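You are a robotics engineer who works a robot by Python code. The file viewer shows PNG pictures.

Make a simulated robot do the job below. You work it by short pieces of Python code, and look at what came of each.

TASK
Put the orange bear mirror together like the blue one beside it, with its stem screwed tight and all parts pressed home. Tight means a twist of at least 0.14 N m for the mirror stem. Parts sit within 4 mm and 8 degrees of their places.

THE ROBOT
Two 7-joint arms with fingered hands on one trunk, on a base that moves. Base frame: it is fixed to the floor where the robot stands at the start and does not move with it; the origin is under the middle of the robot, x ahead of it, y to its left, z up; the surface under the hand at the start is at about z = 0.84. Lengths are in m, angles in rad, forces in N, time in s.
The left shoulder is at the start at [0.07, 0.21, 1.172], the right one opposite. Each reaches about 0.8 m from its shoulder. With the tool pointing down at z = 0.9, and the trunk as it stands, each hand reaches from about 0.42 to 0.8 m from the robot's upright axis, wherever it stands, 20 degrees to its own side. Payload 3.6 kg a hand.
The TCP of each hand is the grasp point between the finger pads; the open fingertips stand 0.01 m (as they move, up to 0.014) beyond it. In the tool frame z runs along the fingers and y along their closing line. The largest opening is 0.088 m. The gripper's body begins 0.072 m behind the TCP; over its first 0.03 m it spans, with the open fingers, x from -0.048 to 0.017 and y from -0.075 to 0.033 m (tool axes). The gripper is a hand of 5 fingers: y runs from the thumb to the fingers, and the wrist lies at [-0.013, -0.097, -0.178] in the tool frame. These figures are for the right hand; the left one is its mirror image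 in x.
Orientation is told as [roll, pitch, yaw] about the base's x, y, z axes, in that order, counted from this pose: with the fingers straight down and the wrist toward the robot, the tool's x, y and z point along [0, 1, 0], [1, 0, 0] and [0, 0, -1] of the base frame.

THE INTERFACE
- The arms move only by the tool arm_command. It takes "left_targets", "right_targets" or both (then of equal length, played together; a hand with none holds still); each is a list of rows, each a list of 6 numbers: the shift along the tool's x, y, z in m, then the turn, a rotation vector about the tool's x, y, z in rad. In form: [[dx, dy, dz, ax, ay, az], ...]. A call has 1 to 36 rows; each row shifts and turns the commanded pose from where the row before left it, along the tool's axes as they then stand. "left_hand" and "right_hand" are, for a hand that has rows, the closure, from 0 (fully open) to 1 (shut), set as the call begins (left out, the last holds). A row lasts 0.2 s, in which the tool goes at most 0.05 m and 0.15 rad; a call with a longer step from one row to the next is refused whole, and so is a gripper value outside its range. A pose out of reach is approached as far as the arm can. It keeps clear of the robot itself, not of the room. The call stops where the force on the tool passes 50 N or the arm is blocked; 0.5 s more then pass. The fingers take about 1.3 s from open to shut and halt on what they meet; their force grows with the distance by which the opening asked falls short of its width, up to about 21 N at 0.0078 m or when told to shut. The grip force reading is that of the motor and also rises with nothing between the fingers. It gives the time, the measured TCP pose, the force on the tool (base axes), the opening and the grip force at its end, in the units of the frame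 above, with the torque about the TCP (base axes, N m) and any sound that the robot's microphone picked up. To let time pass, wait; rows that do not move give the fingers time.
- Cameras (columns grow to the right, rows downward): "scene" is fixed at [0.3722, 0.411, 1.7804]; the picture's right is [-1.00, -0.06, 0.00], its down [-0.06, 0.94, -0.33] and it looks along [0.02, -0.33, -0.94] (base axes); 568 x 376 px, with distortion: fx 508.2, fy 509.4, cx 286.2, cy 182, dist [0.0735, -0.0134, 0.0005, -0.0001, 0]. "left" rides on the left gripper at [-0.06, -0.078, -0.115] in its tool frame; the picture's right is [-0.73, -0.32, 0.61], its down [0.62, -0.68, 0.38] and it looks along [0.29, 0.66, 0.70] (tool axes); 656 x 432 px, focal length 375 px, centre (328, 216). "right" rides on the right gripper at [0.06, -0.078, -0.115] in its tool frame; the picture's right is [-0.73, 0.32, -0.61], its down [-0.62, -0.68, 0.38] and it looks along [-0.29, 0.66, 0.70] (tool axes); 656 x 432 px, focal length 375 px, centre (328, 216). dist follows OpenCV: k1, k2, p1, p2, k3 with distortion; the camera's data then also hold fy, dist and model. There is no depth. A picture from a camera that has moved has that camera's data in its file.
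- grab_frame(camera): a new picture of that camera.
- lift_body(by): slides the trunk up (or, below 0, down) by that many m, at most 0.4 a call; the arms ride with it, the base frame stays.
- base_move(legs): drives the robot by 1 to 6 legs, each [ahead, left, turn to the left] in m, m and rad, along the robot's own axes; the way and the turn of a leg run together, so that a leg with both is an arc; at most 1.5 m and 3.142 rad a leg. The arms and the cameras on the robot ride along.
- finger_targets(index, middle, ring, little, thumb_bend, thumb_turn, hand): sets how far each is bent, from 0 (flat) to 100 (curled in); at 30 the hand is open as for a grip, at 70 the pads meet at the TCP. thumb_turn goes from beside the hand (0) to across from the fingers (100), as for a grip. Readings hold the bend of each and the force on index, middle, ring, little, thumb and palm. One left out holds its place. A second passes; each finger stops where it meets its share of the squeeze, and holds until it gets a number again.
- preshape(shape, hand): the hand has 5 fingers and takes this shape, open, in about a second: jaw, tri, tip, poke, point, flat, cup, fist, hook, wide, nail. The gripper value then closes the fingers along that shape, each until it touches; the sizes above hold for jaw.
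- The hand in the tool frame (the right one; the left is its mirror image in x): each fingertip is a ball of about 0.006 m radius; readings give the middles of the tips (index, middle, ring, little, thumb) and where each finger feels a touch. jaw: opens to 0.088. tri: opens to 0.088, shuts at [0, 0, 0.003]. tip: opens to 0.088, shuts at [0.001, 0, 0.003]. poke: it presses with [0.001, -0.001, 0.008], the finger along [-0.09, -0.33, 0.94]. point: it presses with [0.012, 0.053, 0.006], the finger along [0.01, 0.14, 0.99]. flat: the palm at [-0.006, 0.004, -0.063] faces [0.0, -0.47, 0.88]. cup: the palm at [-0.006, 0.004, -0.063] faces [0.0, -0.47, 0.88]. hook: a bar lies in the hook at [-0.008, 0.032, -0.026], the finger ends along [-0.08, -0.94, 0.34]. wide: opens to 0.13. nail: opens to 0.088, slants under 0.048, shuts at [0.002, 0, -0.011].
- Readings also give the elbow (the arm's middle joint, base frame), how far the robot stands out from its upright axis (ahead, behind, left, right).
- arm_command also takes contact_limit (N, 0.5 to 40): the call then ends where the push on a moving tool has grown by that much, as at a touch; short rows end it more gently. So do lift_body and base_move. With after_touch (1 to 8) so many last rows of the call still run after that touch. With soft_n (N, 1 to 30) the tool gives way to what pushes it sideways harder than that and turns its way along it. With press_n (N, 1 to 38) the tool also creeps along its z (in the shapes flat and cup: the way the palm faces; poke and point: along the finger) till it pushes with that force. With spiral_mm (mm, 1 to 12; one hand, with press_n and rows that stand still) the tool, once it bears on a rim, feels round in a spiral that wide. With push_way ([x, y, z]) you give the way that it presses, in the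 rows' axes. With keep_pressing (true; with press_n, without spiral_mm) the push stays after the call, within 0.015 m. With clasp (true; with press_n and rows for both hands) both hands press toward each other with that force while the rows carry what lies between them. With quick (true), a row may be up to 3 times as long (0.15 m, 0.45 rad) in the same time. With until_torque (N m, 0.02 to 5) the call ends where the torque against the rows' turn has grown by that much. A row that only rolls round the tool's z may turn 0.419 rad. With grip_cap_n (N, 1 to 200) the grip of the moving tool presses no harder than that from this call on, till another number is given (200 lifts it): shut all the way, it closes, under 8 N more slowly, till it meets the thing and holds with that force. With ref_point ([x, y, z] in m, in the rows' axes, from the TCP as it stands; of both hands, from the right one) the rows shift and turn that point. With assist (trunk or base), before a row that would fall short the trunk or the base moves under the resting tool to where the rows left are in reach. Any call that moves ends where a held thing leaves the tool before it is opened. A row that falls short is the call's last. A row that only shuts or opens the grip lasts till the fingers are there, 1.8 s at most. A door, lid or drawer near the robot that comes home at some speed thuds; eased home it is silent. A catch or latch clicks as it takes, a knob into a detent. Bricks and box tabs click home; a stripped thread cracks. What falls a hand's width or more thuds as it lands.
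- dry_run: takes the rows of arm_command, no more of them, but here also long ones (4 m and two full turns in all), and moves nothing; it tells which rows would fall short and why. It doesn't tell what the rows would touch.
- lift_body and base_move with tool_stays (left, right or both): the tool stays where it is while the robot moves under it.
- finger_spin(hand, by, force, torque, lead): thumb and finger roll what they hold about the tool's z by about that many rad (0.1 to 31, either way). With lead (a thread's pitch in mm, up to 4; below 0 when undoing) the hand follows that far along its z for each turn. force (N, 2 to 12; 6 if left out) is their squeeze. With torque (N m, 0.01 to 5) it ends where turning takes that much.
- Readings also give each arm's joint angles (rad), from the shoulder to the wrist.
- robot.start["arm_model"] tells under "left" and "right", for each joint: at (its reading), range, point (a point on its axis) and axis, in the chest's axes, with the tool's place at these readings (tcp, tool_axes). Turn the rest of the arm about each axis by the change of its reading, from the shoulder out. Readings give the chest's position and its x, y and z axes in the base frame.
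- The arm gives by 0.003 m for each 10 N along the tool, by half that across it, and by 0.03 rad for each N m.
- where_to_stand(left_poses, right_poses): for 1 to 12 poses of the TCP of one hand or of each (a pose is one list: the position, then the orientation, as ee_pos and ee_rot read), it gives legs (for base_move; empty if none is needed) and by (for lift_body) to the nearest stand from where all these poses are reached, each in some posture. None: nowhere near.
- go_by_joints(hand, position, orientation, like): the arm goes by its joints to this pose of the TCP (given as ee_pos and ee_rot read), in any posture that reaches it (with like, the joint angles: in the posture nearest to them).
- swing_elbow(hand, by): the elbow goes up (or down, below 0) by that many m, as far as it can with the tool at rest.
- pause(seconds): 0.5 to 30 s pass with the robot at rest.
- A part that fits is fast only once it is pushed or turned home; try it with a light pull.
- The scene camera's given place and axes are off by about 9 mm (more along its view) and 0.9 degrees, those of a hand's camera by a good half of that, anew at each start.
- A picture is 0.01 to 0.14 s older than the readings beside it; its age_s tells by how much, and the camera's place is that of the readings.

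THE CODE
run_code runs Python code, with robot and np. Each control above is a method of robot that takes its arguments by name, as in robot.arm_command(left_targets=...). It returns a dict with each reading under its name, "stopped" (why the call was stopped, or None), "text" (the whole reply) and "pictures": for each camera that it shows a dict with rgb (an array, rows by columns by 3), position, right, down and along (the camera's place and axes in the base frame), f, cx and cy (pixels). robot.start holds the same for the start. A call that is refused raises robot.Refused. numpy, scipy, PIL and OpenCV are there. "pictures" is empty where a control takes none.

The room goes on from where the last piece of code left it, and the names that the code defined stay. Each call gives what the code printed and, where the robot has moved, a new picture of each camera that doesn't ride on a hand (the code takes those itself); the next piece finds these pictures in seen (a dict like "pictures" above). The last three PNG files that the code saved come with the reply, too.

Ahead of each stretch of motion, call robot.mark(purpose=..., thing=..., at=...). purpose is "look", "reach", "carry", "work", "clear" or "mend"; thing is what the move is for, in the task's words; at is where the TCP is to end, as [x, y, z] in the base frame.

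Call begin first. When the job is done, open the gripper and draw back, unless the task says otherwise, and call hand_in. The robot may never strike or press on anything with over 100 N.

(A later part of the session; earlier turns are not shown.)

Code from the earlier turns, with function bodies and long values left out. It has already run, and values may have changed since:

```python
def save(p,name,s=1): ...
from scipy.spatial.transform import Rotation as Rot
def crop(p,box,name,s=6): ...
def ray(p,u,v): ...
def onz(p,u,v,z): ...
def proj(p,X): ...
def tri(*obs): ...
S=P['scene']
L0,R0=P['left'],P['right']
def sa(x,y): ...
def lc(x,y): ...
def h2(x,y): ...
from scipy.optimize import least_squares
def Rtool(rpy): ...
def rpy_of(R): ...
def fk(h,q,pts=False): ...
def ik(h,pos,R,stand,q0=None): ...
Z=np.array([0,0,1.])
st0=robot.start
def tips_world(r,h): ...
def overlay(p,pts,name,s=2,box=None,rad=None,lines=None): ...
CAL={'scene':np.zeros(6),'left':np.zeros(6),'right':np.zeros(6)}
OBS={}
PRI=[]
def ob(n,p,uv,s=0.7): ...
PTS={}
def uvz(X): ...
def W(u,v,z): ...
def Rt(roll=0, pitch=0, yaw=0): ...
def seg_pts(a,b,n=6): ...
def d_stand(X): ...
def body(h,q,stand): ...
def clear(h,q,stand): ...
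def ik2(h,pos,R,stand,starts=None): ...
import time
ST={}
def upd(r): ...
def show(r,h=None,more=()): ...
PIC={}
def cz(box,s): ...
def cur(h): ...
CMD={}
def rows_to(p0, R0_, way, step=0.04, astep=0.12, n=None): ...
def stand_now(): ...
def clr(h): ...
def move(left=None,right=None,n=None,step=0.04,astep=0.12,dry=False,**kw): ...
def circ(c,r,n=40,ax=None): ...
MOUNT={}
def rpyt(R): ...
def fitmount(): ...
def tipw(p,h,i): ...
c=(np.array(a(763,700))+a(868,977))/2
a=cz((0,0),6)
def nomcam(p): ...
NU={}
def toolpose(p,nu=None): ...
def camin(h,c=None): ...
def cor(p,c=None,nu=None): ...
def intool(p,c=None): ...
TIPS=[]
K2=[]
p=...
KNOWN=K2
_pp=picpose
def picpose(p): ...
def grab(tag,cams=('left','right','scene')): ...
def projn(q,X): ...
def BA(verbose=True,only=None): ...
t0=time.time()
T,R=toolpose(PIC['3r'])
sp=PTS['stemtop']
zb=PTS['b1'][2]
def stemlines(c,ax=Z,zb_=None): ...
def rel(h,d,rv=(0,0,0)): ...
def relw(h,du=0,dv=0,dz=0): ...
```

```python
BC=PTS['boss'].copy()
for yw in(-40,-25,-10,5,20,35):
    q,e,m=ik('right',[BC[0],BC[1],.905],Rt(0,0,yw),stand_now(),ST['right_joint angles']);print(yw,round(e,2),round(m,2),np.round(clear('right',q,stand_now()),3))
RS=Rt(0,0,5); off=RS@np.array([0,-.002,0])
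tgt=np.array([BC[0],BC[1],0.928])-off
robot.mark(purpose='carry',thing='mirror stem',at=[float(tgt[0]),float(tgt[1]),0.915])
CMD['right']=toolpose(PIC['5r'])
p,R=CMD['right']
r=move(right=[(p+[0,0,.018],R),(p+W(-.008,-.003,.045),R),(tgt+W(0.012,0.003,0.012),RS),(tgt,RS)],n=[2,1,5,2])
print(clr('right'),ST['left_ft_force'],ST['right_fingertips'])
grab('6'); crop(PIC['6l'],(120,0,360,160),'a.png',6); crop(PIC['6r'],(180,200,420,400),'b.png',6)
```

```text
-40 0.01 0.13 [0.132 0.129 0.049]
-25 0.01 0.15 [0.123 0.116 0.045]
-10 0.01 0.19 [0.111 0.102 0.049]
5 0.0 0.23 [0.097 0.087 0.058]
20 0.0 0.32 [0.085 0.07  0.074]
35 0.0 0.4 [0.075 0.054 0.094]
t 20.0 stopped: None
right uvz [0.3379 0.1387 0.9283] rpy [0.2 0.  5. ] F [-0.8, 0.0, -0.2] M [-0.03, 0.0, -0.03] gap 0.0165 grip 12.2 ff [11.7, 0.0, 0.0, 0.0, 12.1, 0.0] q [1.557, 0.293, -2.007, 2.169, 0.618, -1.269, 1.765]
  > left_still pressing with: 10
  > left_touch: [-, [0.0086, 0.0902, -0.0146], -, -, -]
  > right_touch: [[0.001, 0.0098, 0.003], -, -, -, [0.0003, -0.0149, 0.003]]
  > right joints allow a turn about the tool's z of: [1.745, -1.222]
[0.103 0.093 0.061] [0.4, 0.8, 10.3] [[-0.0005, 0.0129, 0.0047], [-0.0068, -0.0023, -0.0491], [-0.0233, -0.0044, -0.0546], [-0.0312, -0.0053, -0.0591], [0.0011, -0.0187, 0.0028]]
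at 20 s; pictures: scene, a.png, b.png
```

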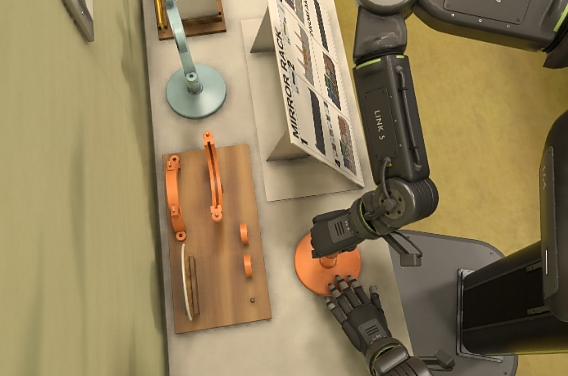

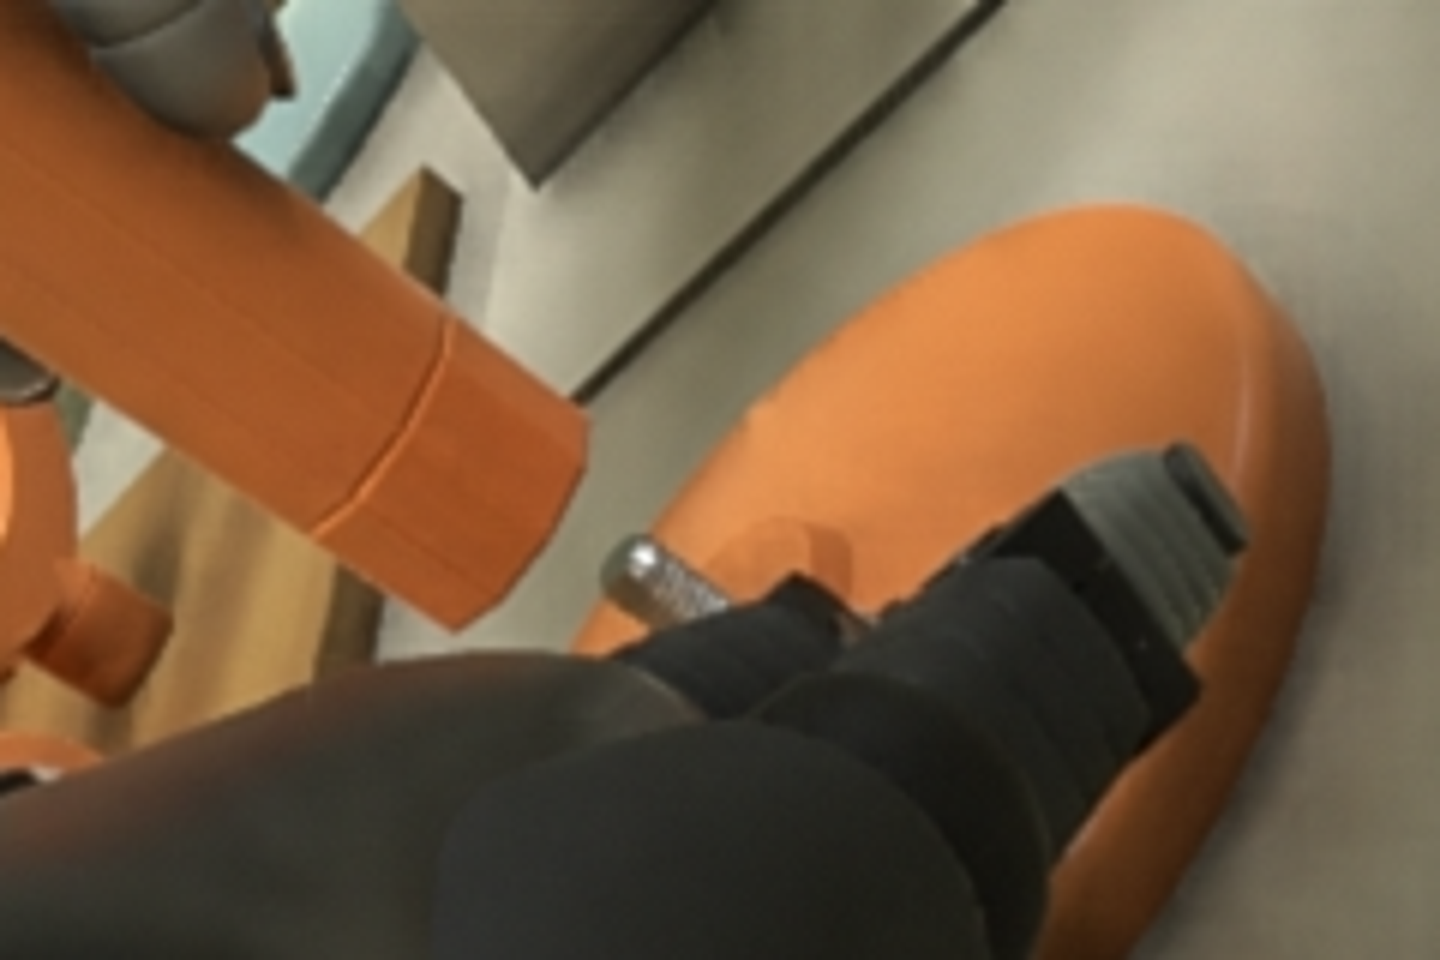

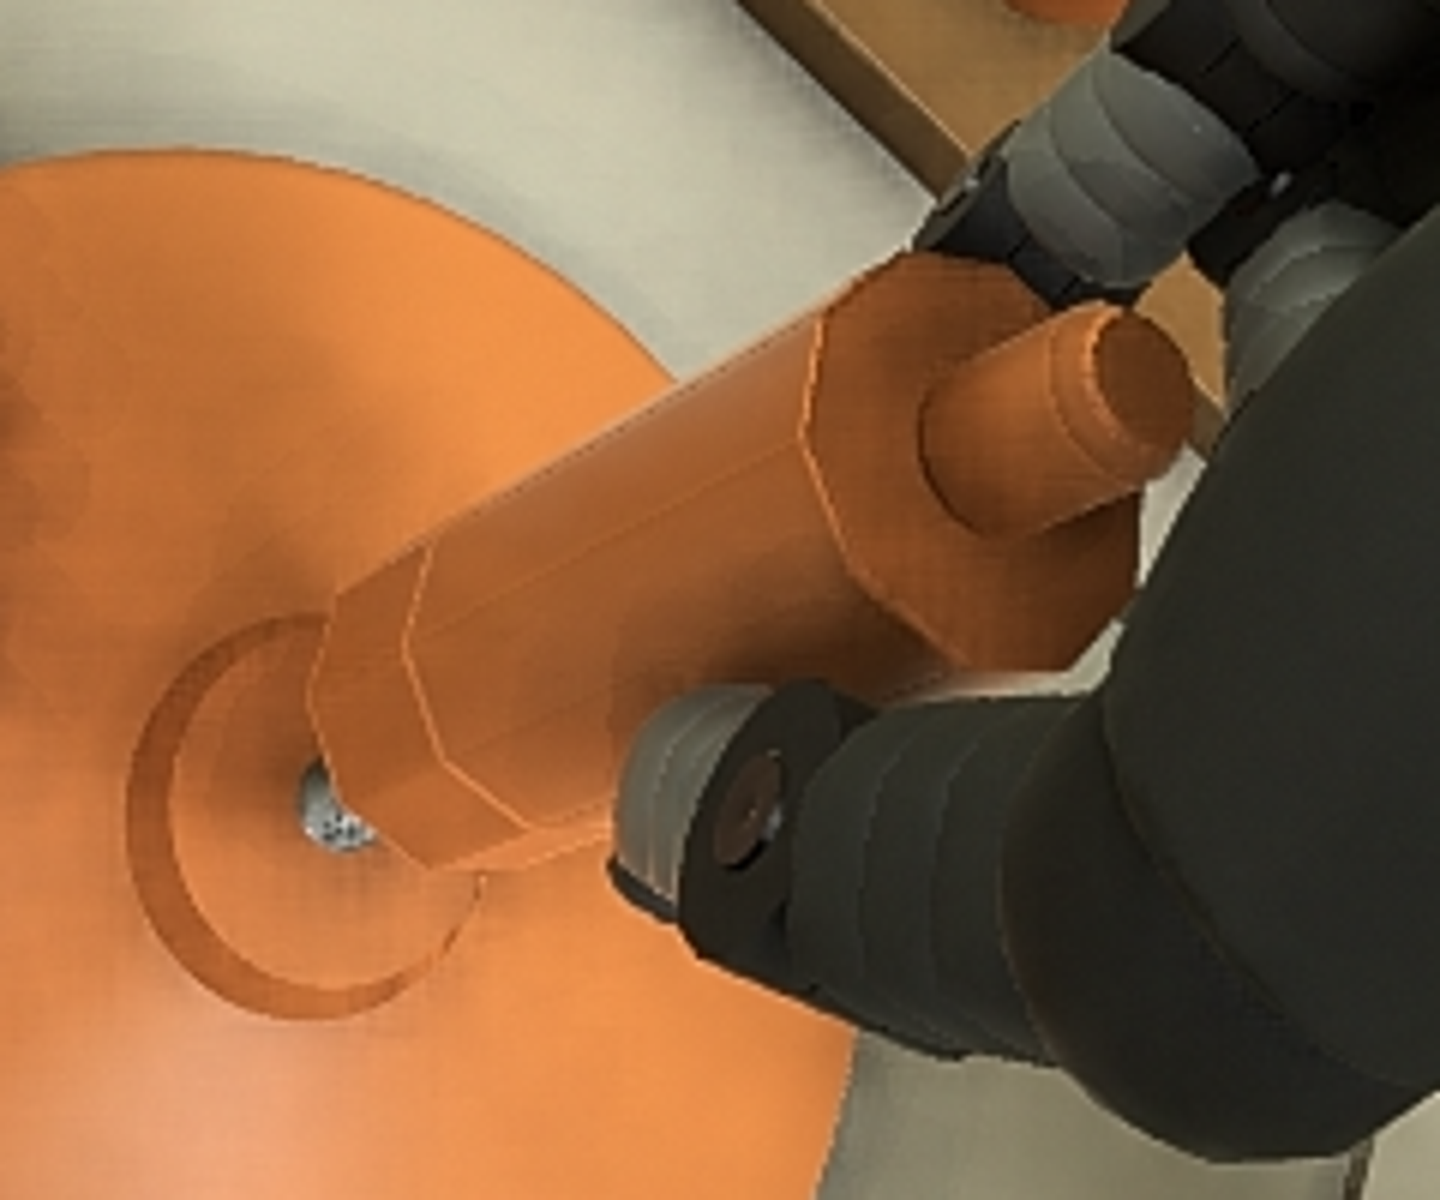

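```python
ar=cz((180,200),6);al=cz((120,0),6)
def cdist(q,curve,uv):
    c=projn(q,np.array(curve)); a,b=c[:-1],c[1:]; d=b-a; out=[]
    for x in np.atleast_2d(uv):
        t=np.clip(((x-a)*d).sum(1)/np.maximum((d*d).sum(1),1e-12),0,1); e=x-(a+t[:,None]*d); i=np.argmin((e*e).sum(1))
        out.append(np.linalg.norm(e[i])*np.sign(d[i,0]*e[i,1]-d[i,1]*e[i,0]))
    return np.array(out)
def fitcirc(p,pts,z,c0,r0):
    q=cor(p); s=least_squares(lambda x:cdist(q,circ([x[0],x[1],z],x[2],72),pts),[c0[0],c0[1],r0],x_scale=1e-3)
    c=np.array([s.x[0],s.x[1],z]); return c,s.x[2],proj(q,c),s.fun.round(1)
c,r_,uv,res=fitcirc(PIC['6r'],[ar(*x) for x in[(172,800),(185,725),(230,668),(300,642),(186,885),(240,962),(320,990),(400,978),(455,935),(484,880)]],PTS['boss'][2],PTS['boss'],.014)
print(uvz(c),r_,uv,res)
ob('boss',PIC['6r'],uv,.6)
for n,xy in dict(b2=(424,166),gus=(537,190),stud=(620,565)).items(): ob(n,PIC['6l'],al(*xy),.7)
BA(only=['boss','stud','b2'])
ql,qr=cor(PIC['6l']),cor(PIC['6r'])
vr={('T',0):(910,252),('T',1):(822,320),('T',2):(801,435),('T',3):(846,568),('T',5):(1070,668),('T',6):(1138,590),('T',-1):(1008,265),
 ('S',1):(430,548),('S',2):(406,650),('S',3):(442,762),('S',4):(530,830),('B',1):(335,595),('B',2):(307,695),('B',3):(344,803),('B',4):(430,868)}
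def stem_model(x):
    b=x[:3];Rm=Rot.from_rotvec([x[3],x[4],0]).as_matrix();ph,r,hs,ht,hp=x[5:10]
    H={'B':0,'S':hs,'T':ht}
    vt=lambda k,i:b+Rm@[r*np.cos(ph+i*np.pi/5),r*np.sin(ph+i*np.pi/5),H[k]]
    return vt,b+Rm@[0,0,ht+hp]
def fs(x):
    vt,pg=stem_model(x); r=[proj(qr,vt(*k))-ar(*xy) for k,xy in vr.items()]+[proj(qr,pg)-ar(1143,385)]
    r.append(cdist(ql,[vt('B',i) for i in range(11)],[al(*z) for z in[(587,412),(585,470),(545,540),(497,602),(455,632)]]))
    r.append(cdist(ql,[vt('S',i) for i in range(11)],[al(*z) for z in[(448,320),(446,352),(400,440),(350,500),(315,535)]]))
    r.append([(x[8]-.055)/.002,(x[9]-.014)/.001,(x[6]-.013)/.0004])
    return np.concatenate(r)
best=min((least_squares(fs,np.r_[BC[:2],.882,0,0,ph,.013,.013,.055,.014],x_scale=1e-3) for ph in np.arange(10)*.63),key=lambda s:s.cost)
x=best.x;print(best.cost,best.fun.round(1));print('bottom',uvz(x[:3]),'tilt',np.degrees(x[3:5]),x[5:]);print('stud',uvz(PTS['stud']))
vt,pg=stem_model(x);print('peg top',uvz(pg))
T,R=toolpose(PIC['6r']);print('tool',uvz(T),rpyt(R),'bottom in tool',R.T@(x[:3]-T),'peg',R.T@(pg-T))
ln=[[vt(k,i) for i in range(11)] for k in'BST']+[circ(PTS['stud'],.003),circ(PTS['boss'],.014),circ(PTS['boss'],.004),circ(x[:3],.004)]
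overlay(ql,[],'a.png',6,(120,0,360,160),lines=ln);overlay(qr,[],'b.png',6,(180,200,420,400),lines=ln)
```

```text
[0.3337 0.1398 0.861 ] 0.01407748363498757 [236.20055904 333.96487726] [-0.3  0.8  0.6 -1.  -0.4  0.1 -0.4  0.2  0.3  0. ]
cost 31.9
scene [ 2.8 -7.3  5.3] [ 0.57  0.7  -1.12] sd [3.6 3.7 2.3]
left [-4.2  6.9 -4.9] [-0.19 -0.26  0.15] sd [0.8 0.8 1.3]
right [-0.6  2.5 11.4] [0.59 0.46 0.39] sd [0.6 0.7 1.3]
b2 [ 0.4469 -0.1154  0.8486] sd [1.4 1.4 1.3] 0s(0.1,0.1) 2l(0.0,-0.1) 3l(-0.2,-0.1) 6l(-0.1,-0.1)
stud [0.3334 0.1396 0.8726] sd [0.9 0.7 1. ] 2l(0.0,0.2) 0s(0.4,0.1) 3l(-0.0,0.5) 6l(0.0,-0.6)
boss [0.3334 0.1396 0.8611] sd [0.9 0.7 1.4] 2l(-0.3,0.3) 0s(0.1,-0.1) 6r(0.0,0.1)
tips 0l(-0.2,0.9) 0l(-0.0,0.5) 0r(-0.5,-1.0) 0r(0.5,-1.3) 0r(0.6,0.8) 0l(-4.1,-4.1) 2r(0.5,0.1) 3r(-0.6,2.0)
nu 1l[-0.1, -0.2, -0.0, -0.0, 0.0, -0.0] 2l[-0.4, 0.2, -0.7, 0.1, 0.1, 0.1] 0r[-0.4, -0.2, -0.1, -0.0, 0.1, 0.0] 3l[0.3, 0.4, 0.1, -0.1, -0.0, 0.0] 6l[-0.3, -0.7, 0.8, -0.0, -0.0, -0.0] 6r[-0.1, -0.3, -0.0, -0.0, 0.0, 0.0]
12.709722311236893 [-1.3 -0.3  0.3 -1.5  0.3  0.2  1.6  1.3 -0.4  0.5 -0.5  0.7 -0.7  0.6
  0.4 -1.1 -0.3 -0.3 -0.2 -0.1 -0.2  0.3  0.7  0.3  0.5  0.5 -0.1  0.4
 -0.5  0.5 -0.  -0.9  1.   0.9  0.   0.1 -0.   0.1  0.7 -0.1 -0.8 -0.1
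  2.4 -0.9 -1. ]
bottom [0.3362 0.1421 0.8837] tilt [-0.51083491  1.02382741] [1.18684049 0.01260457 0.01439456 0.05989275 0.01312155]
stud [0.3334 0.1396 0.8726]
peg top [0.3376 0.1424 0.9567]
tool [0.3374 0.1401 0.9296] [0.34 0.03 5.16] bottom in tool [ 0.00188616 -0.00103133  0.0458933 ] peg [ 0.00251726  0.0003781  -0.02710467]
at 20 s; pictures: a.png, b.png
```

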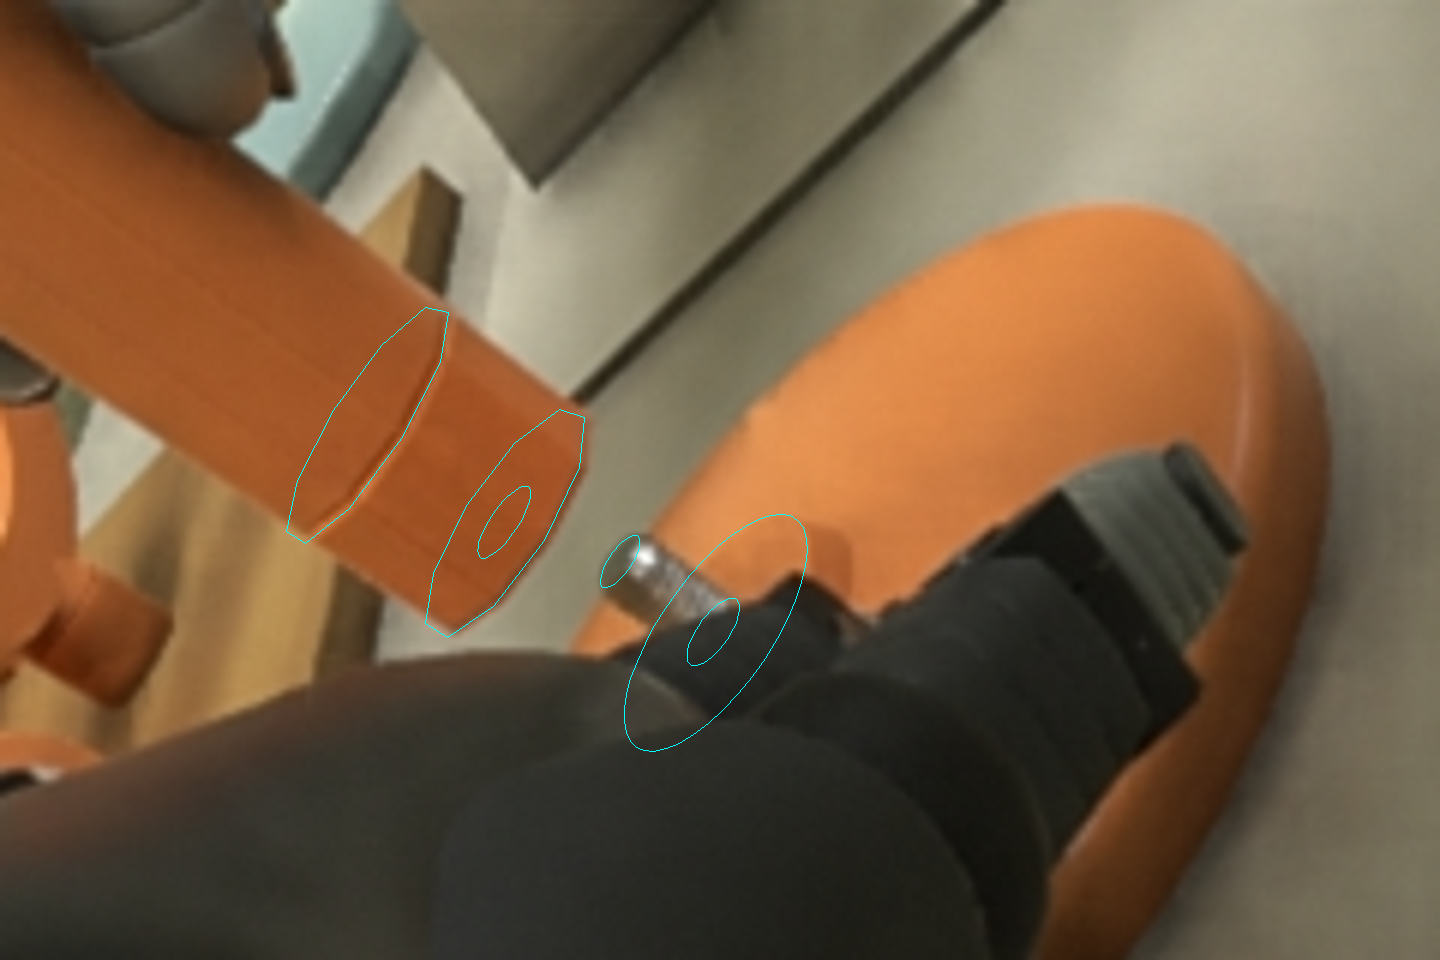

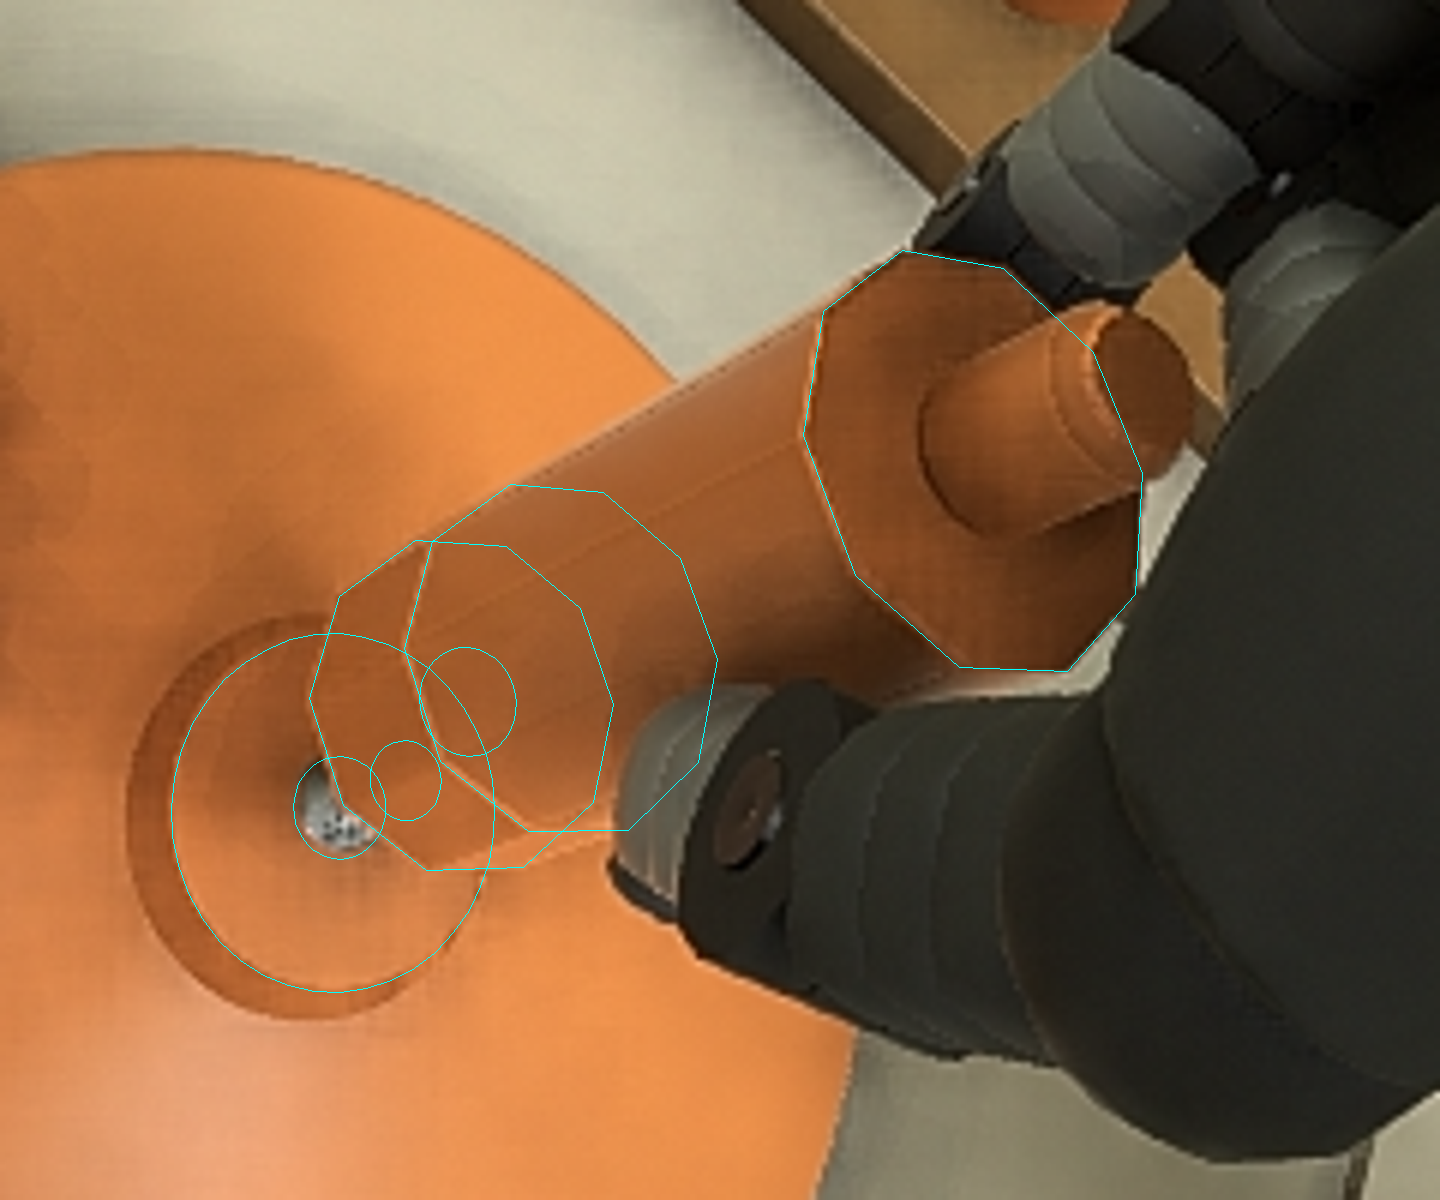

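```python
STEMX=x.copy()
r=move(right=[relw('right',-.0028,-.0025,-.008)],n=[2])
grab('7',('left','right'))
T6,R6=toolpose(PIC['6r']);T7,R7=toolpose(PIC['7r']);mv=lambda X:T7+R7@R6.T@(X-T6)
print(uvz(mv(x[:3])),uvz(PTS['stud']))
ln=[[mv(vt(k,i)) for i in range(11)] for k in'B']+[circ(PTS['stud'],.003),circ(PTS['boss'],.014),circ(mv(x[:3]),.004)]
NU['7l']=NU['6l']
overlay(cor(PIC['7l']),[],'a.png',10,(160,40,280,130),lines=ln);overlay(cor(PIC['7r']),[],'b.png',10,(190,270,310,380),lines=ln)
print(uvz(picpose(PIC['6l'])[0]),uvz(picpose(PIC['7l'])[0]))
```

```text
t 21.1 stopped: None
right uvz [0.3348 0.1372 0.9216] rpy [0.2 0.1 5. ] F [-0.7, 0.4, 0.0] M [-0.03, 0.0, 0.01] gap 0.0165 grip 11.9 ff [11.7, 0.0, 0.1, 0.0, 12.0, 0.1] q [1.55, 0.293, -2.035, 2.169, 0.588, -1.26, 1.785]
  > left_still pressing with: 10
  > left_touch: [-, [0.0086, 0.0904, -0.0136], -, -, -]
  > right_touch: [[0.0014, 0.0094, 0.0031], -, -, -, [0.0003, -0.0139, 0.0033]]
  > right joints allow a turn about the tool's z of: [1.571, -1.222]
[0.3334 0.1393 0.8751] [0.3334 0.1396 0.8726]
[0.2908 0.2606 0.8364] [0.2907 0.2611 0.8368]
at 21 s; pictures: scene, a.png, b.png
```

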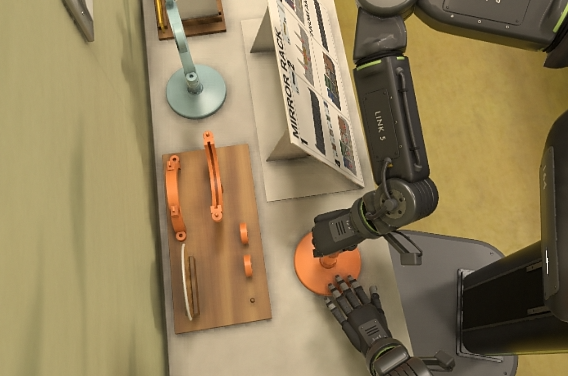

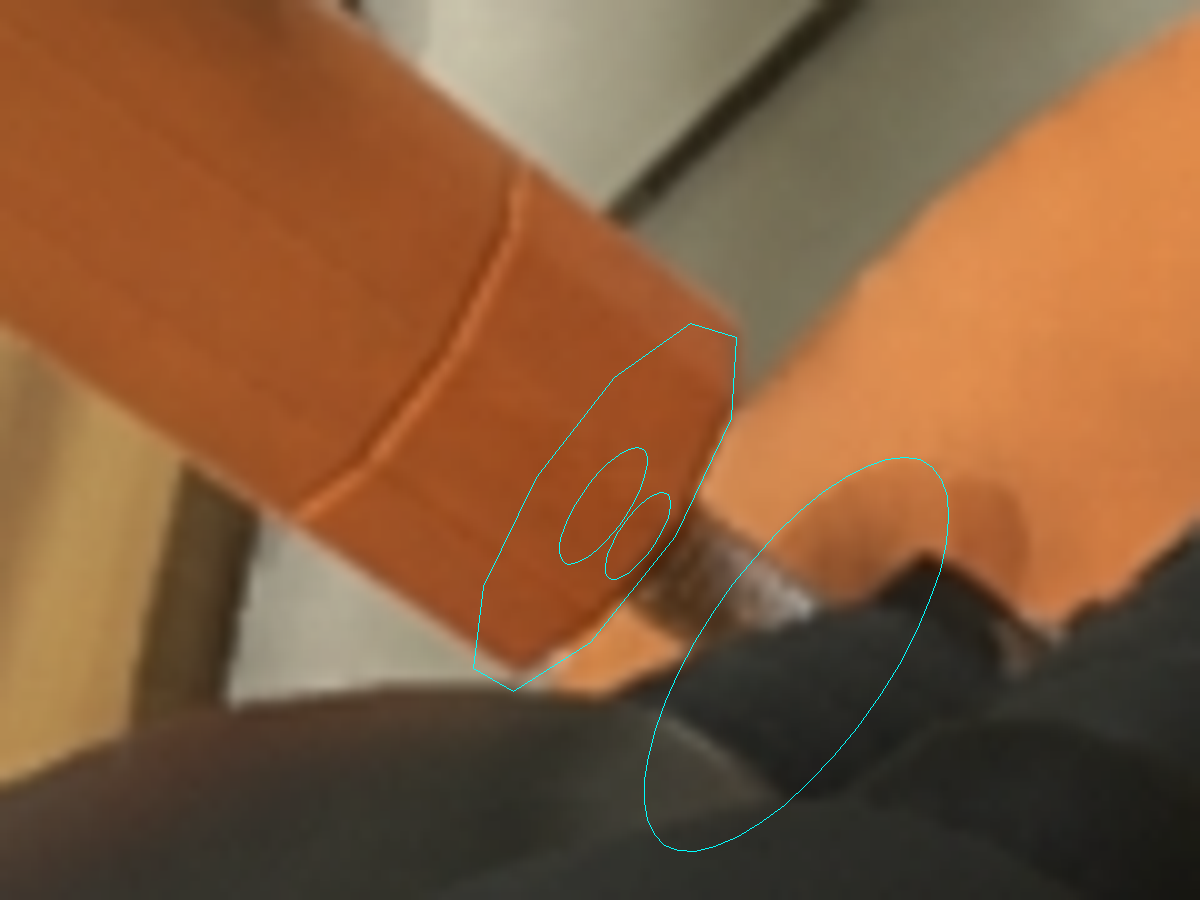

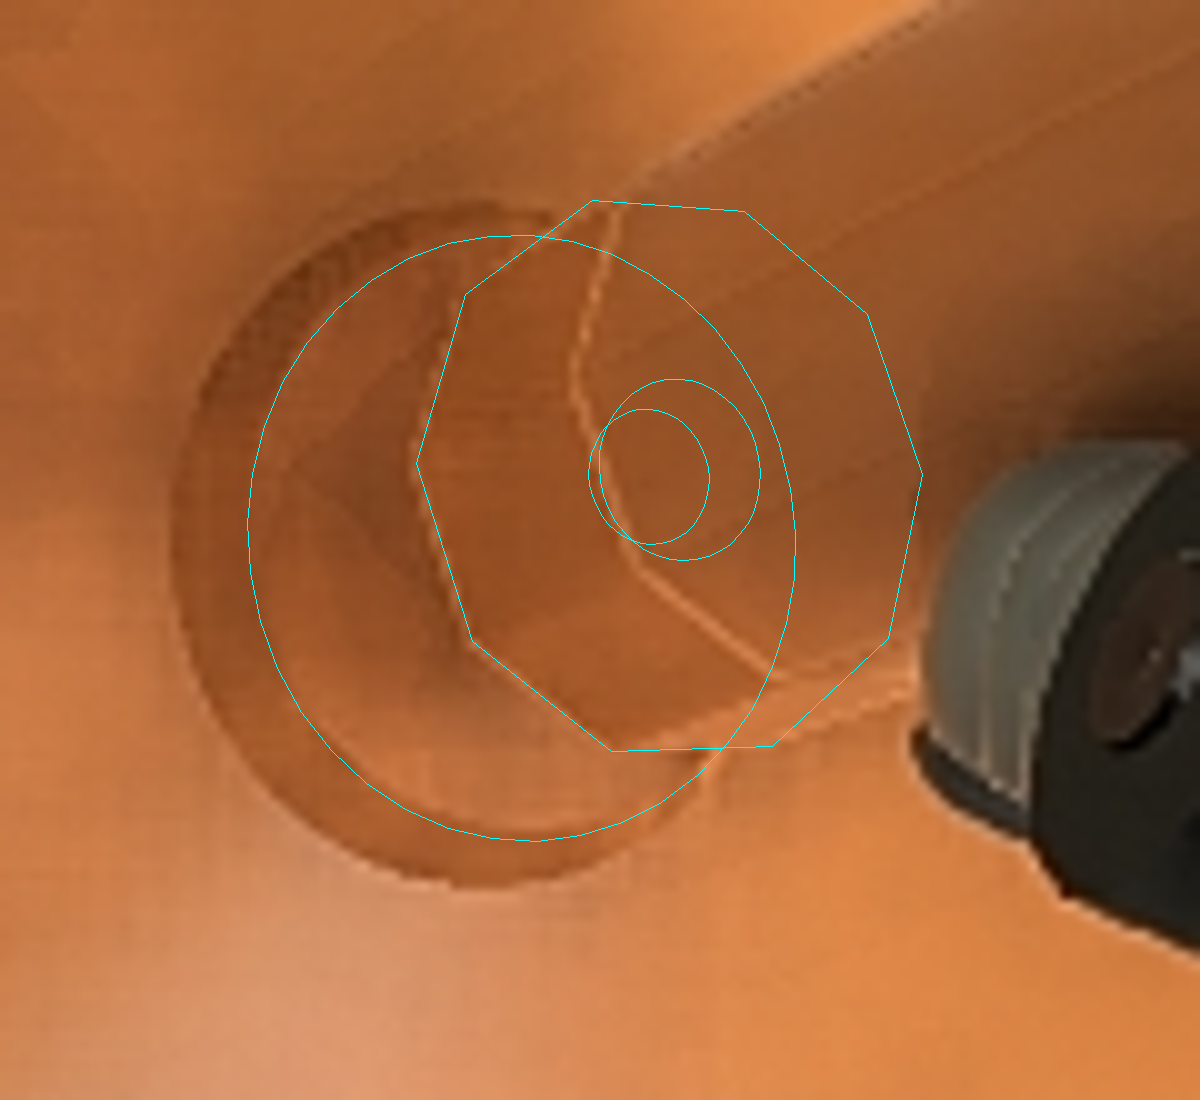

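```python
r=move(right=[relw('right',.0004,0.0001,-.002),relw('right',.0004,0.0001,-.015)],n=[1,7],contact_limit=4)
grab('8',('left','right'))
T8,R8=toolpose(PIC['8r']);mv=lambda X:T8+R8@R6.T@(X-T6)
print(uvz(mv(x[:3])),uvz(PTS['stud']))
ln=[[mv(vt(k,i)) for i in range(11)] for k in'B']+[circ(PTS['stud'],.003),circ(PTS['boss'],.014),circ(mv(x[:3]),.004)]
NU['8l']=NU['6l']
overlay(cor(PIC['8l']),[],'a.png',10,(160,40,280,130),lines=ln);overlay(cor(PIC['8r']),[],'b.png',6,(180,200,420,400),lines=ln)
```

```text
t 23.0 stopped: stopped in row 7 (right hand): the force on the tool changed by as much as was asked; the commanded pose now lies on the row's line, as far along as the tool got
right uvz [0.3352 0.1367 0.912 ] rpy [0.2 0.  5. ] F [0.4, 0.9, -0.9] M [0.02, -0.07, -0.04] gap 0.0165 grip 11.9 ff [12.0, 0.0, 0.0, 0.0, 11.4, 0.0] q [1.525, 0.291, -2.047, 2.155, 0.56, -1.255, 1.787]
  > left_still pressing with: 10
  > left_touch: [-, [0.009, 0.0903, -0.0133], -, -, -]
  > right_touch: [[0.0011, 0.0101, 0.0046], -, -, -, [0.0009, -0.0141, 0.0027]]
  > right joints allow a turn about the tool's z of: [1.571, -1.222]
  > stopped in row 7 (right hand): the force on the tool changed by as much as was asked; the commanded pose now lies on the row's line, as far along as the tool got
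[0.3337 0.1386 0.8663] [0.3334 0.1396 0.8726]
at 23 s; pictures: scene, a.png, b.png
```

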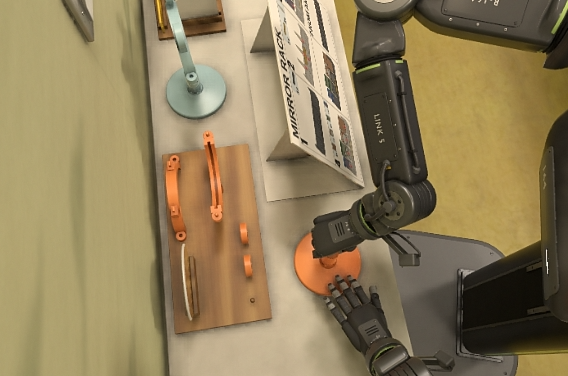

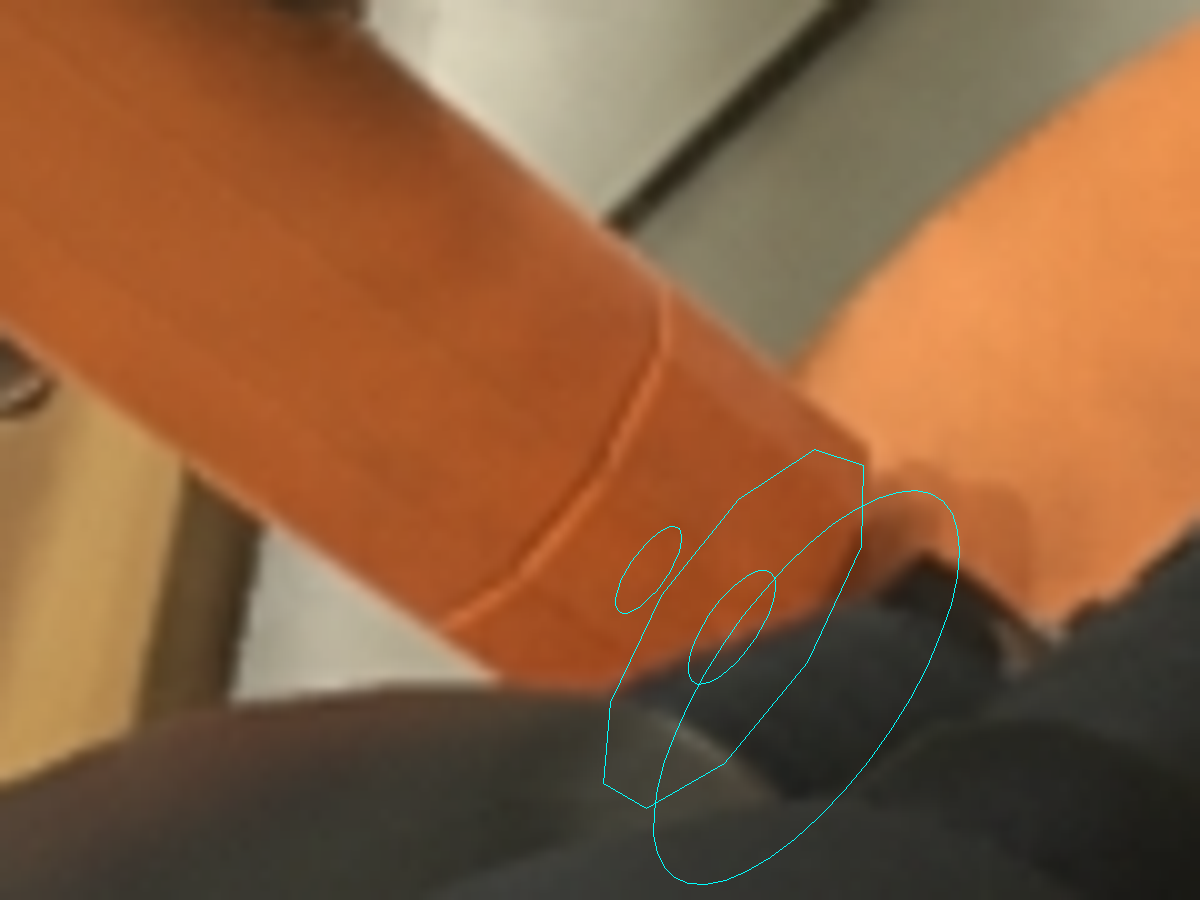

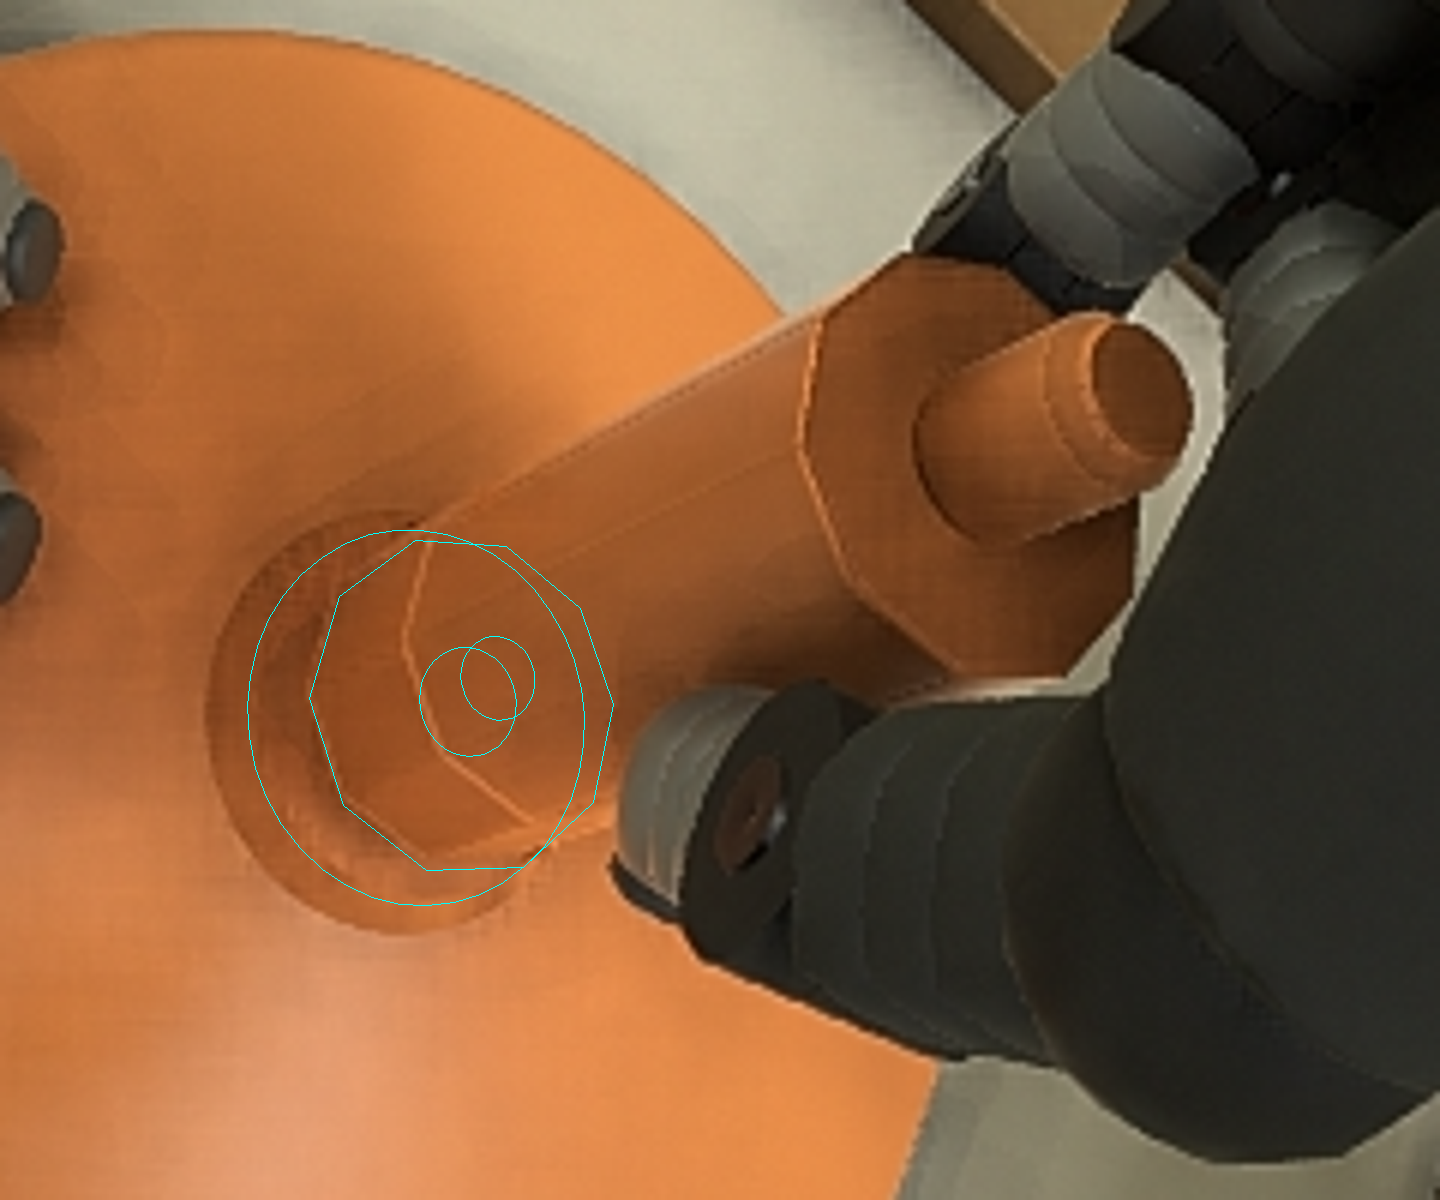

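```python
robot.mark(purpose='work',thing='mirror stem',at=[float(v) for v in T8-[0,0,.005]])
r=show(robot.finger_spin(hand='right',by=7.0,force=8,torque=0.2,lead=1.5),None,['right_fingertips'])
grab('9',('left','right'))
crop(PIC['9l'],(120,0,360,160),'a.png',6); crop(PIC['9r'],(180,200,420,400),'b.png',6)
```

```text
t 45.4 stopped: None
left uvz [0.2895 0.2596 0.8395] rpy [  0.3  -1.4 -75.1] F [-0.7, 0.6, 8.6] M [-0.7, -0.47, -0.01] gap 0.0807 grip 0.0 ff [0.1, 9.2, 0.1, 0.0, 0.0, 0.0] q [-0.159, 0.93, -0.548, 2.33, 0.721, -0.911, -0.147]
right uvz [0.3348 0.1367 0.9105] rpy [0.2 0.1 5. ] F [-0.3, -0.1, 0.9] M [0.03, -0.03, 0.02] gap 0.0232 grip 0.0 ff [0.0, 0.0, 0.0, 0.0, 0.0, 0.0] q [1.524, 0.291, -2.047, 2.152, 0.56, -1.253, 1.785]
  > left_still pressing with: 10
  > left_touch: [-, [0.009, 0.0901, -0.0129], -, -, -]
  > fingers rolled: 6.964
  > strokes: 11
right_fingertips [[0.0054, 0.0175, 0.0036], [-0.0069, -0.0024, -0.0428], [-0.0212, -0.0047, -0.0498], [-0.0299, -0.0058, -0.0542], [-0.0064, -0.0204, 0.0028]]
at 45 s; pictures: scene, a.png, b.png
```

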